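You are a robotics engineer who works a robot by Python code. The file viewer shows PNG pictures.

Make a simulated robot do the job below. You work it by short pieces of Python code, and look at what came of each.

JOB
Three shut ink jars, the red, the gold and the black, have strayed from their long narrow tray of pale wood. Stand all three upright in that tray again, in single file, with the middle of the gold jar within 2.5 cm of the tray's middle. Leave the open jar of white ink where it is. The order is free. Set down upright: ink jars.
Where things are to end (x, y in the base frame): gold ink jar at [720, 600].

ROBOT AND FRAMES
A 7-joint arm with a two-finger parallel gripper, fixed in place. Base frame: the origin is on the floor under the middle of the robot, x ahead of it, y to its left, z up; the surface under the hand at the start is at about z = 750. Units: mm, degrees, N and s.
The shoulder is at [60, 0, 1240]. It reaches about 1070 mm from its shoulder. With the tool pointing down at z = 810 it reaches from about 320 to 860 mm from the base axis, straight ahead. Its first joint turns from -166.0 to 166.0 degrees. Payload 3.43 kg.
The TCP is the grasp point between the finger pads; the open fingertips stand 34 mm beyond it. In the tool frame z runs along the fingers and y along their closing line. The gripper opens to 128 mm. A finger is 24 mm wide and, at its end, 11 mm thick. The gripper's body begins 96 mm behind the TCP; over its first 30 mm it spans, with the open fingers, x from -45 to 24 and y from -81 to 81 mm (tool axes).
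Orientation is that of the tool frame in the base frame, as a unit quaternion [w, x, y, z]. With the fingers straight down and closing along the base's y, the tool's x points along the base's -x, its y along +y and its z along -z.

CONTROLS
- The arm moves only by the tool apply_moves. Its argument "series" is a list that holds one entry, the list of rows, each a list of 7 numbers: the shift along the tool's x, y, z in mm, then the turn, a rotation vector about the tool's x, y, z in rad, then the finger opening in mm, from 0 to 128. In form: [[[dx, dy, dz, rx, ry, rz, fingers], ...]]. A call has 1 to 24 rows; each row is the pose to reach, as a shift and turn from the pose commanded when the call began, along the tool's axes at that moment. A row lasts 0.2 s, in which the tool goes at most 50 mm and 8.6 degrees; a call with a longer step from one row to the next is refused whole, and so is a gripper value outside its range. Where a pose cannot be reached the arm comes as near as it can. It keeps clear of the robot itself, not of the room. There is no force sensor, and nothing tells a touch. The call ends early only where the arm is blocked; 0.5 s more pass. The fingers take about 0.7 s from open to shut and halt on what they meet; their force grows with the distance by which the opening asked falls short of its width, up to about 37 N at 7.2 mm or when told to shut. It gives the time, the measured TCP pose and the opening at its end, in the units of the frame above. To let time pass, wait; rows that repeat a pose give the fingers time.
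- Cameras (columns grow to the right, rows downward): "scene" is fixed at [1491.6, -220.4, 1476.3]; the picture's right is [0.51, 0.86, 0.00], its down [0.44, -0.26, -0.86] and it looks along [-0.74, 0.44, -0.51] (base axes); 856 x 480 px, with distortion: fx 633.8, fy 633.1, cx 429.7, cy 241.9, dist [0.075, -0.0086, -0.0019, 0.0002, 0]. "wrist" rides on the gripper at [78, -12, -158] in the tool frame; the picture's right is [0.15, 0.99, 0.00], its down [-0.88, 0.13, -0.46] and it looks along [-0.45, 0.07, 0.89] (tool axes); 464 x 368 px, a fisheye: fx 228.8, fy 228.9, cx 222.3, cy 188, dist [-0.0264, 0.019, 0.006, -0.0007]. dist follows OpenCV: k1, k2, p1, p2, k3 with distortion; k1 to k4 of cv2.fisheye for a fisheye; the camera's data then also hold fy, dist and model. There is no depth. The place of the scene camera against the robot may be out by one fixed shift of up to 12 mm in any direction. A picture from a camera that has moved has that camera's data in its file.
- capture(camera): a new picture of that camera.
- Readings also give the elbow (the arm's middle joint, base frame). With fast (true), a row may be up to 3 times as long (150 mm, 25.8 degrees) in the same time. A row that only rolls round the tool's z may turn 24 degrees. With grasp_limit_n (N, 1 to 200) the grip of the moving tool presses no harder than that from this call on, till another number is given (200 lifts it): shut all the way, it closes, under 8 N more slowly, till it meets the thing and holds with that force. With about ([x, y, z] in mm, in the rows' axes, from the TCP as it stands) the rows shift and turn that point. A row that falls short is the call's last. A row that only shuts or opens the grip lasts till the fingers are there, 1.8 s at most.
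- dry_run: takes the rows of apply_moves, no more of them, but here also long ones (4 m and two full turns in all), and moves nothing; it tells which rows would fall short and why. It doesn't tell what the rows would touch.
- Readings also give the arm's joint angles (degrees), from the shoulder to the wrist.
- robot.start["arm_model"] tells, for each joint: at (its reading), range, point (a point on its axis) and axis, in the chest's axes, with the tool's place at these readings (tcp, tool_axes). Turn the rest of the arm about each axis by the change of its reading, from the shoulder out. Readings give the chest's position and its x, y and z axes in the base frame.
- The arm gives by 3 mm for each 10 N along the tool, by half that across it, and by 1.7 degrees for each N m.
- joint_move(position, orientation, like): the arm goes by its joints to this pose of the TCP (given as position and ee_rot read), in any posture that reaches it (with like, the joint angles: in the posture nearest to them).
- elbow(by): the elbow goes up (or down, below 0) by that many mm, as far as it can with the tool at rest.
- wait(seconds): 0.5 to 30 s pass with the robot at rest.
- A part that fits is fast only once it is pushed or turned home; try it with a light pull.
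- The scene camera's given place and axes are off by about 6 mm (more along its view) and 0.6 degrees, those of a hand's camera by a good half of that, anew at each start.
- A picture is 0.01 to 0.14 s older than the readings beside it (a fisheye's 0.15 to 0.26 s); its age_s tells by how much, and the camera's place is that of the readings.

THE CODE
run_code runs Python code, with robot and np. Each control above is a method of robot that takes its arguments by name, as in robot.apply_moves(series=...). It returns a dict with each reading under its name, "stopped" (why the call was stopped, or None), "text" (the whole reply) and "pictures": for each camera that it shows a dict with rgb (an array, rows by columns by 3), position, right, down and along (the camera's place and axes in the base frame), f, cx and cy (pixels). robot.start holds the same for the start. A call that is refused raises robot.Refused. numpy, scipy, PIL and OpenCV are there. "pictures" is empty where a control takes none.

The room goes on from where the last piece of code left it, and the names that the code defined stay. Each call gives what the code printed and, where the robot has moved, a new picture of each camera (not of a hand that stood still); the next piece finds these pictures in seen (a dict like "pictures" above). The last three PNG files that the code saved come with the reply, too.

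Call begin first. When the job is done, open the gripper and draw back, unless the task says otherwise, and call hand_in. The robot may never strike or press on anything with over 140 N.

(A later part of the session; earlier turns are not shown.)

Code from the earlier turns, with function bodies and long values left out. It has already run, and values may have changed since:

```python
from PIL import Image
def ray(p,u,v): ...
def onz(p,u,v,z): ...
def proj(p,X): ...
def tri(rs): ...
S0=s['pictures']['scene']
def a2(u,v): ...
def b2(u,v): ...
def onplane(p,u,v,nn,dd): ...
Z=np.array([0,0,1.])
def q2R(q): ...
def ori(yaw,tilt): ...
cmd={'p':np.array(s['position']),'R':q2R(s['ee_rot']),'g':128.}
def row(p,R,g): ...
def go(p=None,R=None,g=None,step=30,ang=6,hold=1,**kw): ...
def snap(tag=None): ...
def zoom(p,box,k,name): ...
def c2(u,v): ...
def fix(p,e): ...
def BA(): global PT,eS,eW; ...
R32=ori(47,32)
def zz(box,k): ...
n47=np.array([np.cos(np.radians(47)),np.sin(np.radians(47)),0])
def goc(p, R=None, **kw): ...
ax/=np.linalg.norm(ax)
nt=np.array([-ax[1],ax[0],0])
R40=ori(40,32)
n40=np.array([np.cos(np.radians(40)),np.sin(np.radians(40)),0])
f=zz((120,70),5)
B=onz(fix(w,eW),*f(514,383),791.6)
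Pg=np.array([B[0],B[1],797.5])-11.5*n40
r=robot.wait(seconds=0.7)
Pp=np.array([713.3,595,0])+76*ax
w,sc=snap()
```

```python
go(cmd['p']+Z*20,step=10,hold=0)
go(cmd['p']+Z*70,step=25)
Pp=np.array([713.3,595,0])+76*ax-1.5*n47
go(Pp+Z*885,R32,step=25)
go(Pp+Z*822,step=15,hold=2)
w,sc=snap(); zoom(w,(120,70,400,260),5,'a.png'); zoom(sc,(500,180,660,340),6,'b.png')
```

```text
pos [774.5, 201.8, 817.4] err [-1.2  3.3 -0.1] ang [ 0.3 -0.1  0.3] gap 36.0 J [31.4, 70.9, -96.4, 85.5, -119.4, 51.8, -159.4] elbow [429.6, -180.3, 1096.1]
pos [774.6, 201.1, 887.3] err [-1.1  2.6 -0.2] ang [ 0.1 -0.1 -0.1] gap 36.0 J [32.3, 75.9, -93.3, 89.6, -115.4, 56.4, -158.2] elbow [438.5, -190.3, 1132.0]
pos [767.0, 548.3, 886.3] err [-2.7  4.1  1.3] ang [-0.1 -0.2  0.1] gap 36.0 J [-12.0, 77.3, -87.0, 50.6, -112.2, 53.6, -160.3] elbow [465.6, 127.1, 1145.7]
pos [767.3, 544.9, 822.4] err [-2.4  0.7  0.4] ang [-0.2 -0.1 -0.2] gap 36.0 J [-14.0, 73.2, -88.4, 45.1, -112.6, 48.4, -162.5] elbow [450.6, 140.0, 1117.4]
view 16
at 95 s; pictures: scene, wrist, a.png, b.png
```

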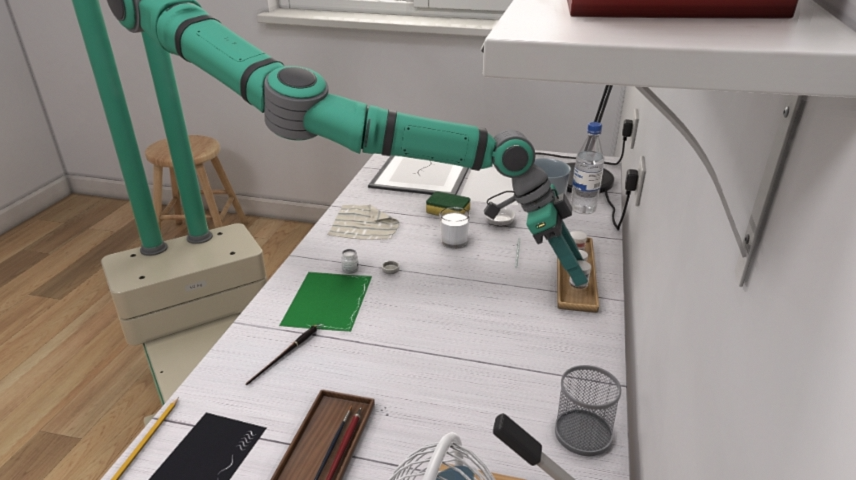

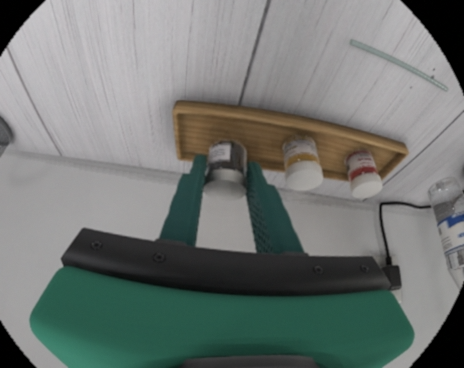

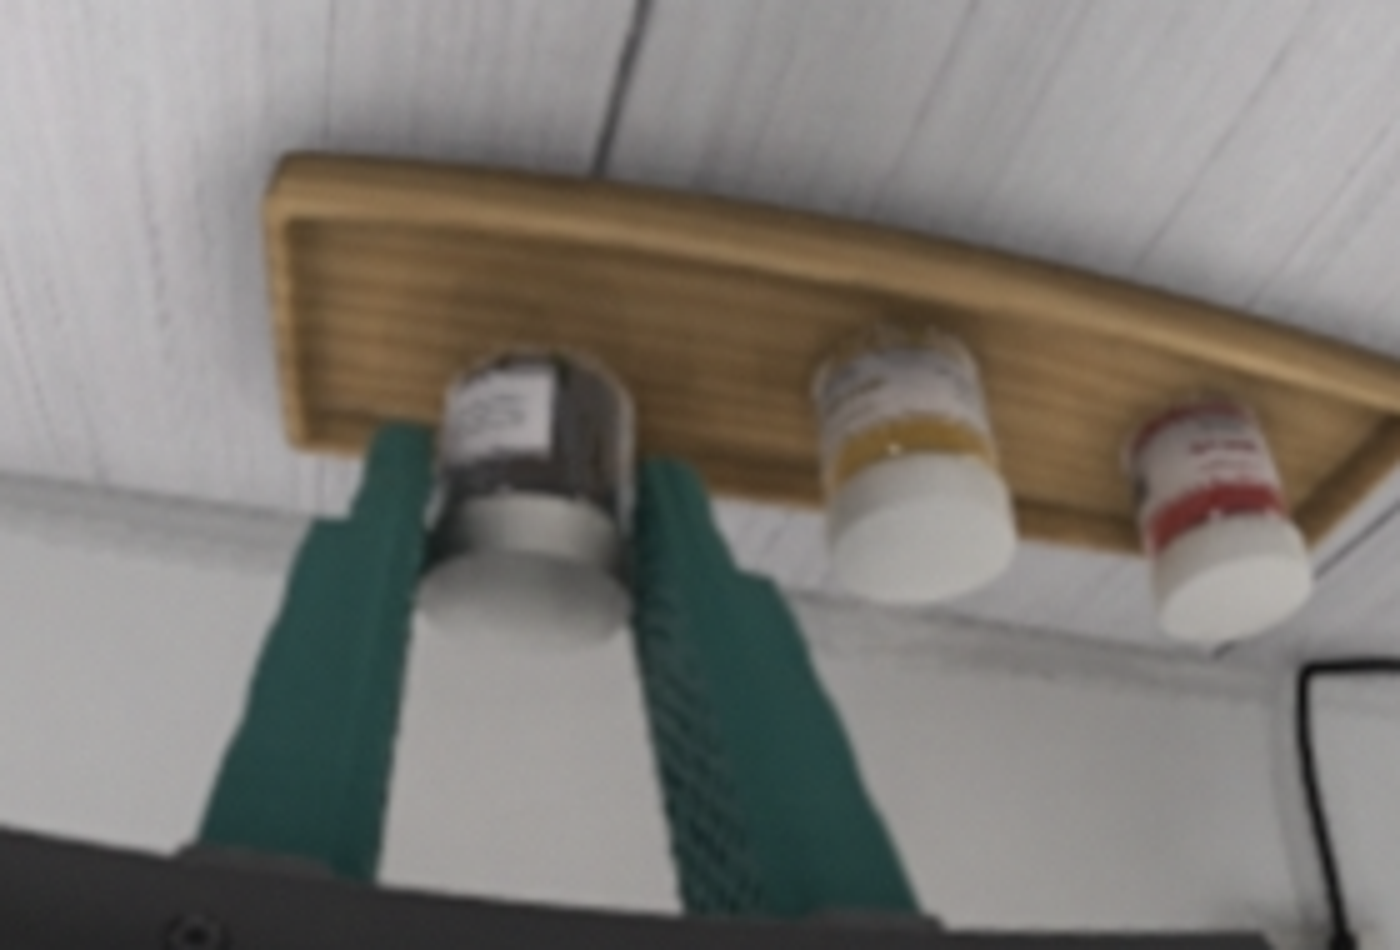

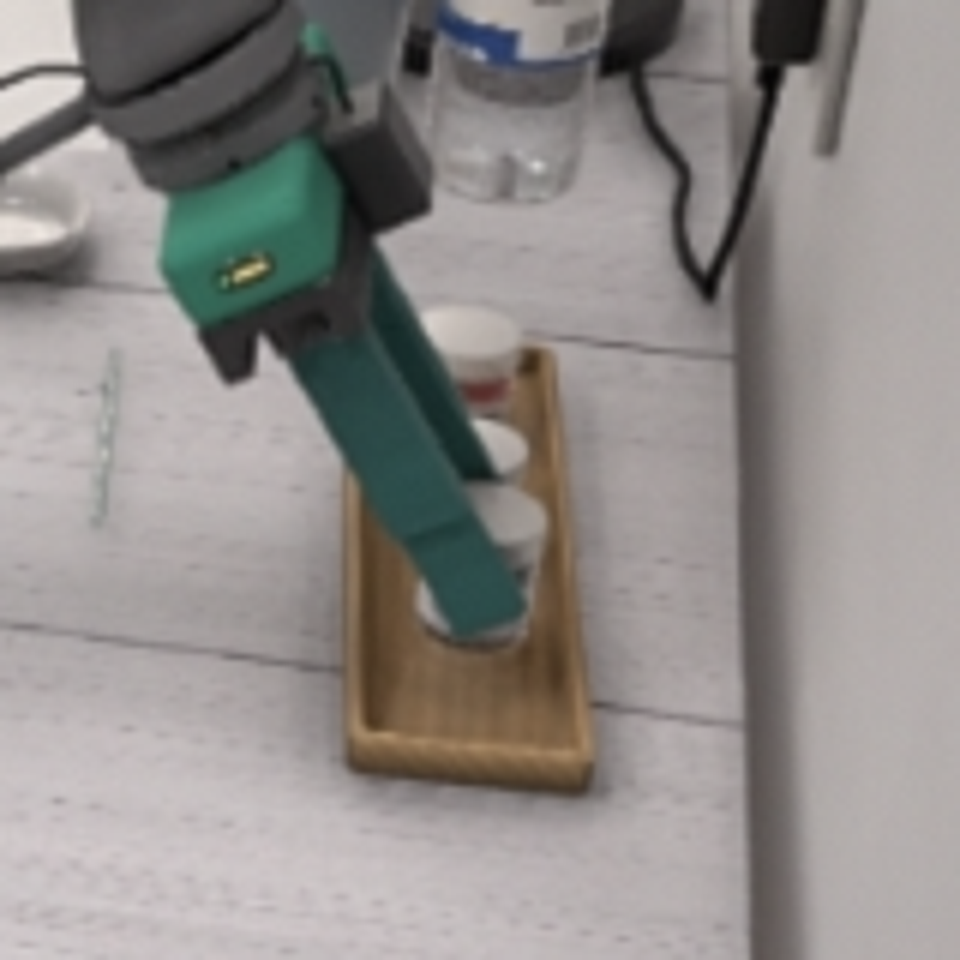

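```python
Pp=Pp+np.array([1,0,0])
go(Pp+Z*809,step=6)
for z in (806,804,802):
    go(Pp+Z*z,hold=2)
w,sc=snap(); zoom(w,(120,70,400,260),4,'a.png')
```

```text
pos [770.1, 545.2, 809.0] err [-0.6  1.   0. ] ang [-0.2 -0.1 -0.2] gap 36.0 J [-15.3, 72.4, -88.2, 42.2, -111.9, 47.1, -164.3] elbow [450.5, 147.9, 1110.1]
pos [769.1, 546.1, 807.5] err [-1.6  1.9  1.5] ang [-0.2 -0.1 -0.2] gap 36.0 J [-15.5, 72.2, -88.2, 41.8, -111.9, 46.9, -164.4] elbow [447.1, 147.5, 1108.3]
pos [767.6, 543.7, 804.4] err [-3.1 -0.5  0.4] ang [-0.  -0.1 -0.2] gap 36.0 J [-15.2, 72.1, -88.5, 42.4, -112.2, 46.8, -163.8] elbow [448.2, 149.8, 1108.5]
pos [768.0, 545.1, 802.9] err [-2.7  0.9  0.9] ang [-0.  -0.1 -0.2] gap 36.0 J [-15.4, 72.0, -88.4, 42.0, -112.1, 46.5, -164.2] elbow [445.8, 151.2, 1107.5]
view 17
at 101 s; pictures: scene, wrist, a.png
```

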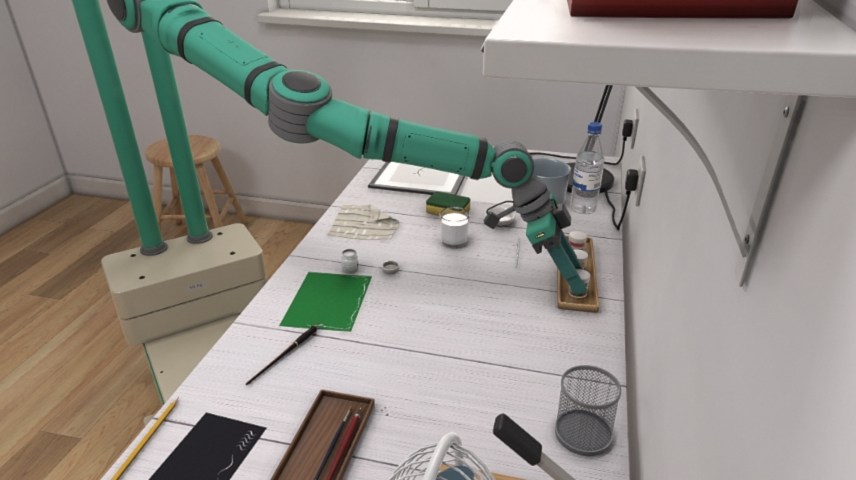

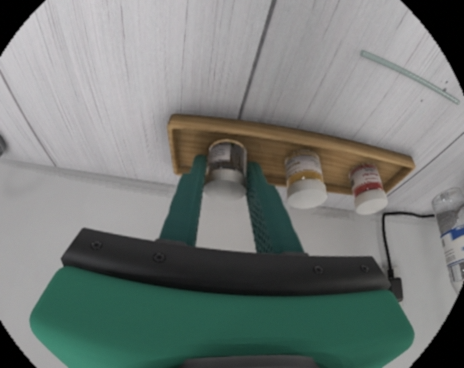

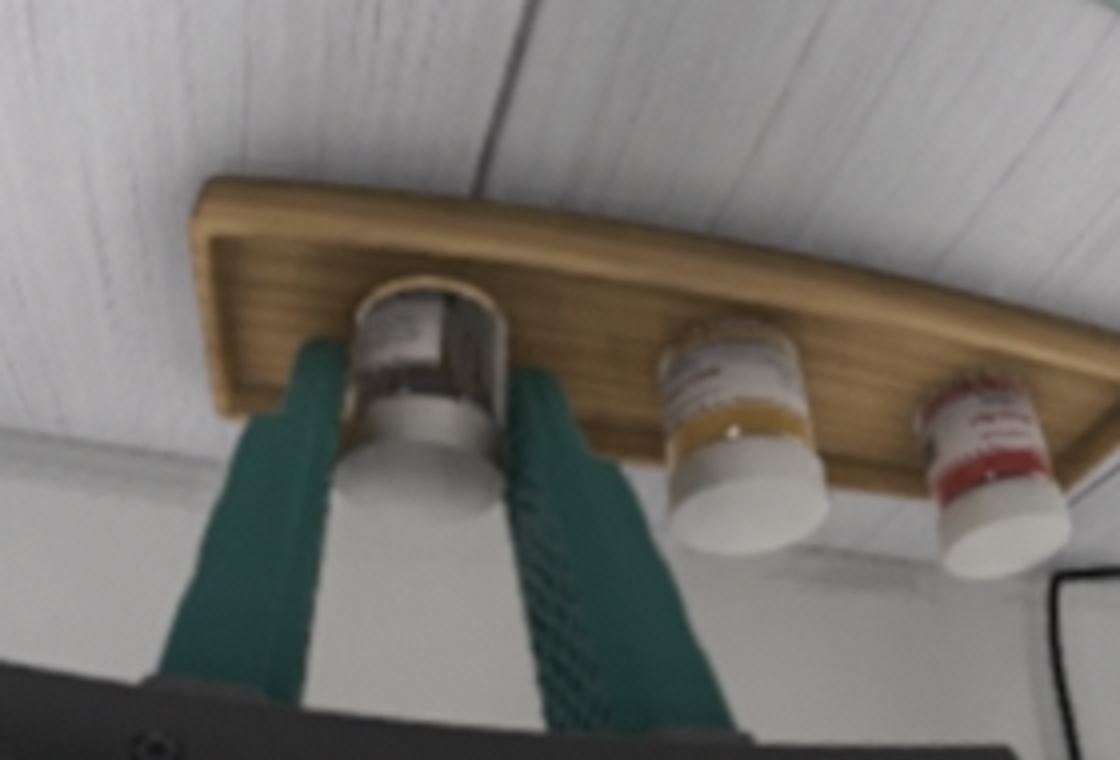

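```python
r=go(Pp+Z*801,hold=2)
if r['position'][2]<802.0: r=go(Pp+Z*799.5,hold=2)
go(g=44,hold=2); go(g=56,hold=2)
go(cmd['p']+Z*55-n47*12,step=12)
go(cmd['p']+Z*30-n47*20)
go([690,570,890],g=128)
w,sc=snap(); zoom(w,(100,60,360,200),5,'a.png')
go([620,420,980])
w2,sc=snap(); zoom(sc,(520,200,640,330),8,'b.png')
```

```text
pos [767.9, 545.1, 802.8] err [-2.8  0.9  1.8] ang [-0.  -0.1 -0.1] gap 36.0 J [-15.3, 71.9, -88.4, 42.0, -112.1, 46.5, -164.1] elbow [448.8, 148.0, 1106.9]
pos [769.6, 543.0, 801.7] err [-1.1 -1.2  0.7] ang [-0.  -0.3 -0.3] gap 43.7 J [-15.4, 71.9, -88.4, 41.7, -112.0, 46.3, -164.5] elbow [447.6, 145.4, 1106.0]
pos [769.2, 545.1, 799.9] err [-1.5  0.9 -1.1] ang [-0.  -0.3 -0.3] gap 55.9 J [-15.5, 71.9, -88.4, 41.5, -112.0, 46.3, -164.4] elbow [450.7, 148.5, 1110.2]
pos [761.3, 534.4, 856.3] err [-1.2 -1.   0.3] ang [-0.1 -0.2 -0.3] gap 55.9 J [-9.9, 75.6, -89.7, 53.3, -113.6, 51.4, -157.8] elbow [466.9, 112.5, 1131.8]
pos [747.9, 519.7, 887.5] err [-1.  -1.1  1.5] ang [ 0.  -0.1 -0.3] gap 55.9 J [-5.7, 77.0, -89.0, 62.2, -115.8, 55.4, -153.6] elbow [479.7, 82.7, 1143.6]
pos [686.6, 570.0, 890.3] err [-3.4  0.   0.3] ang [ 0.  -0.3 -0.1] gap 127.6 J [-9.1, 77.6, -90.7, 67.6, -120.1, 57.7, -143.4] elbow [475.4, 106.3, 1146.4]
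view 18
pos [618.5, 420.0, 980.5] err [-1.5  0.   0.5] ang [ 0.1 -0.2 -0. ] gap 127.6 J [13.8, 82.6, -89.7, 104.2, -120.2, 69.2, -132.9] elbow [489.9, -63.4, 1182.6]
view 19
at 111 s; pictures: scene, wrist, a.png, b.png
```

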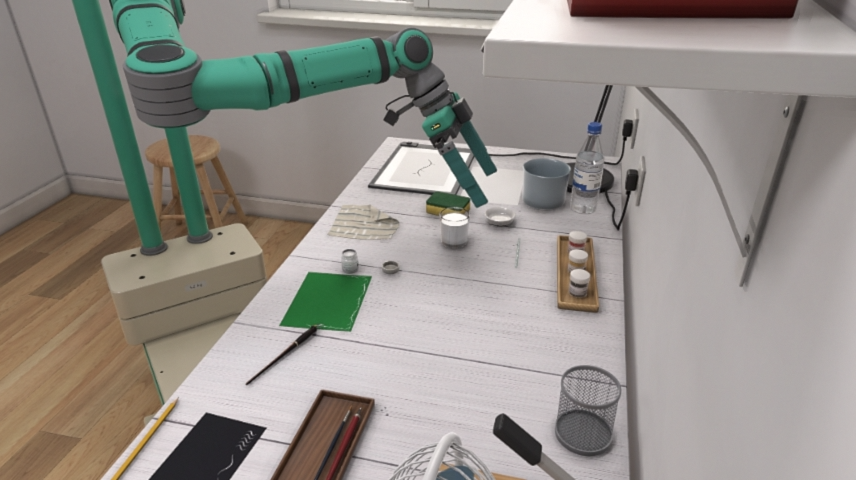

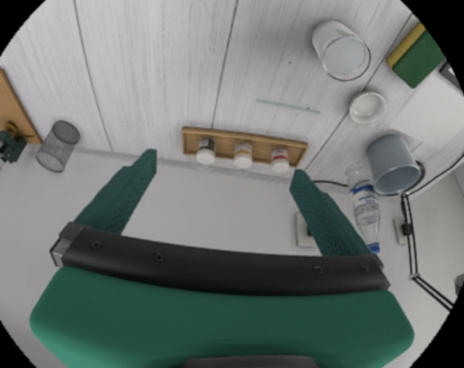

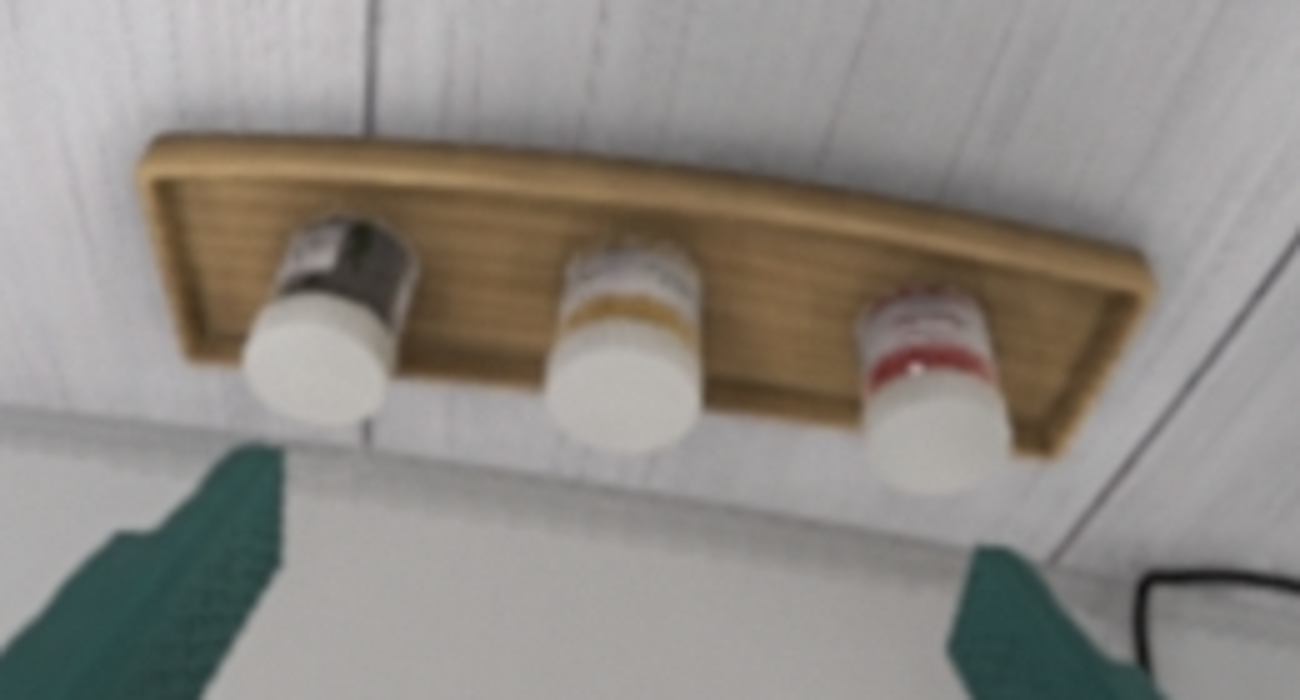

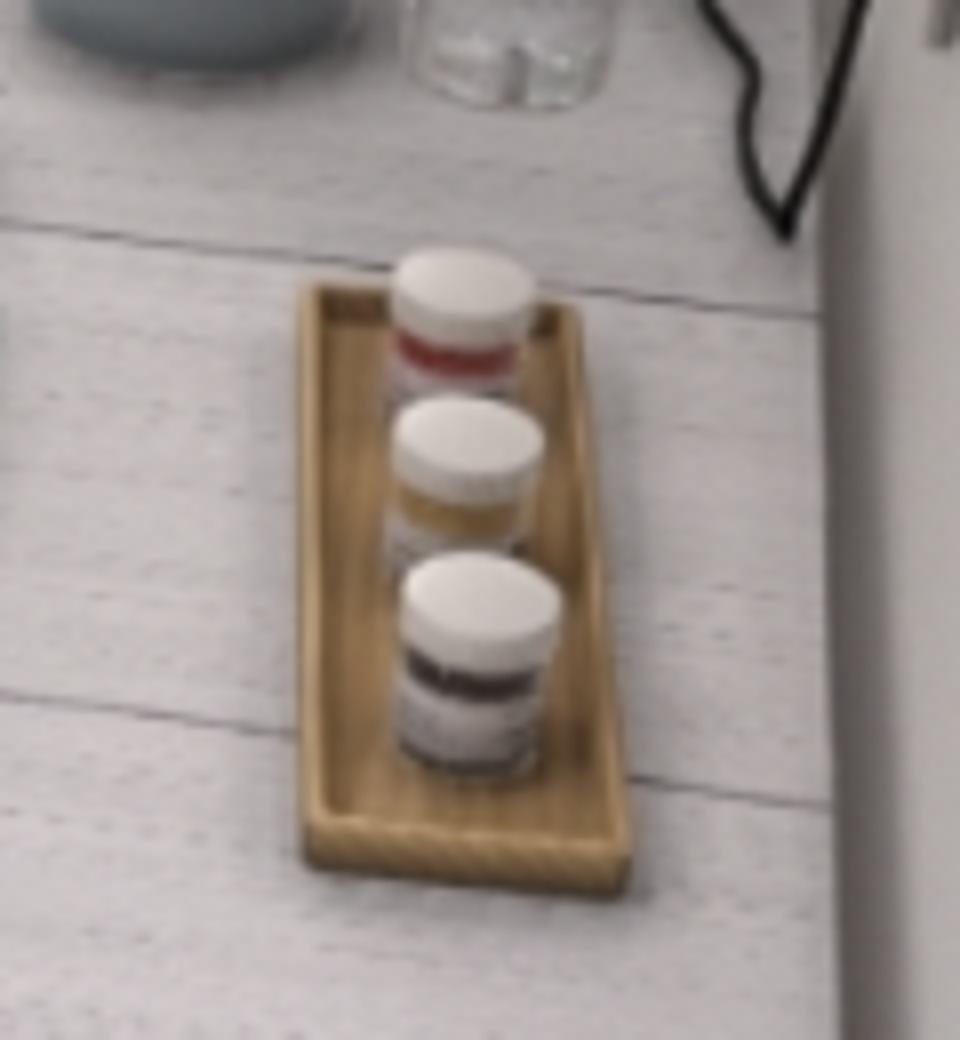

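```python
f=zz((100,60),5); g=zz((520,200),8); W=fix(w,eW); Sx=fix(sc,eS)
C=np.mean([onz(W,*f(*uv),762) for uv in [(138,168),(186,362),(1055,460),(1158,288)]],0);print('tray',C)
for nm,a,b in [('black',(317,372),(483,592)),('gold',(624,400),(468,436)),('red',(936,443),(464,284))]:
    X,e=tri([ray(W,*f(*a)),ray(Sx,*g(*b))]);print(nm,X,np.round(e,1),'along',round((X-C)@ax,1),'across',round((X-C)@nt,1))
Image.fromarray(np.vstack([S0['rgb'],sc['rgb']])).save('a.png')
```

```text
tray [720.9 605.1 762. ]
black [777.9 554.4 797.6] [0.4 0.4] along 76.3 across -1.1
gold [721.5 602.  797.2] [0.3 0.3] along 2.5 across -1.9
red [663.7 653.1 797.3] [0.1 0.1] along -74.7 across -1.2
at 111 s; pictures: a.png
```

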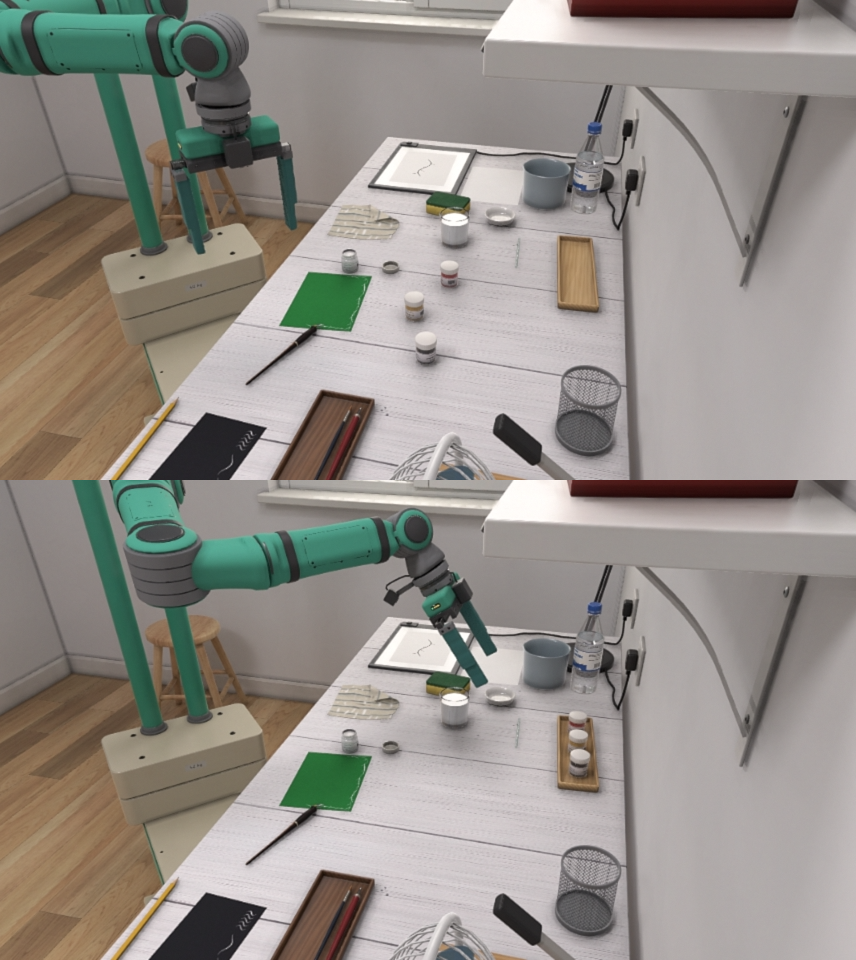

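Request:
hand_in()

```text
Handed in.
```

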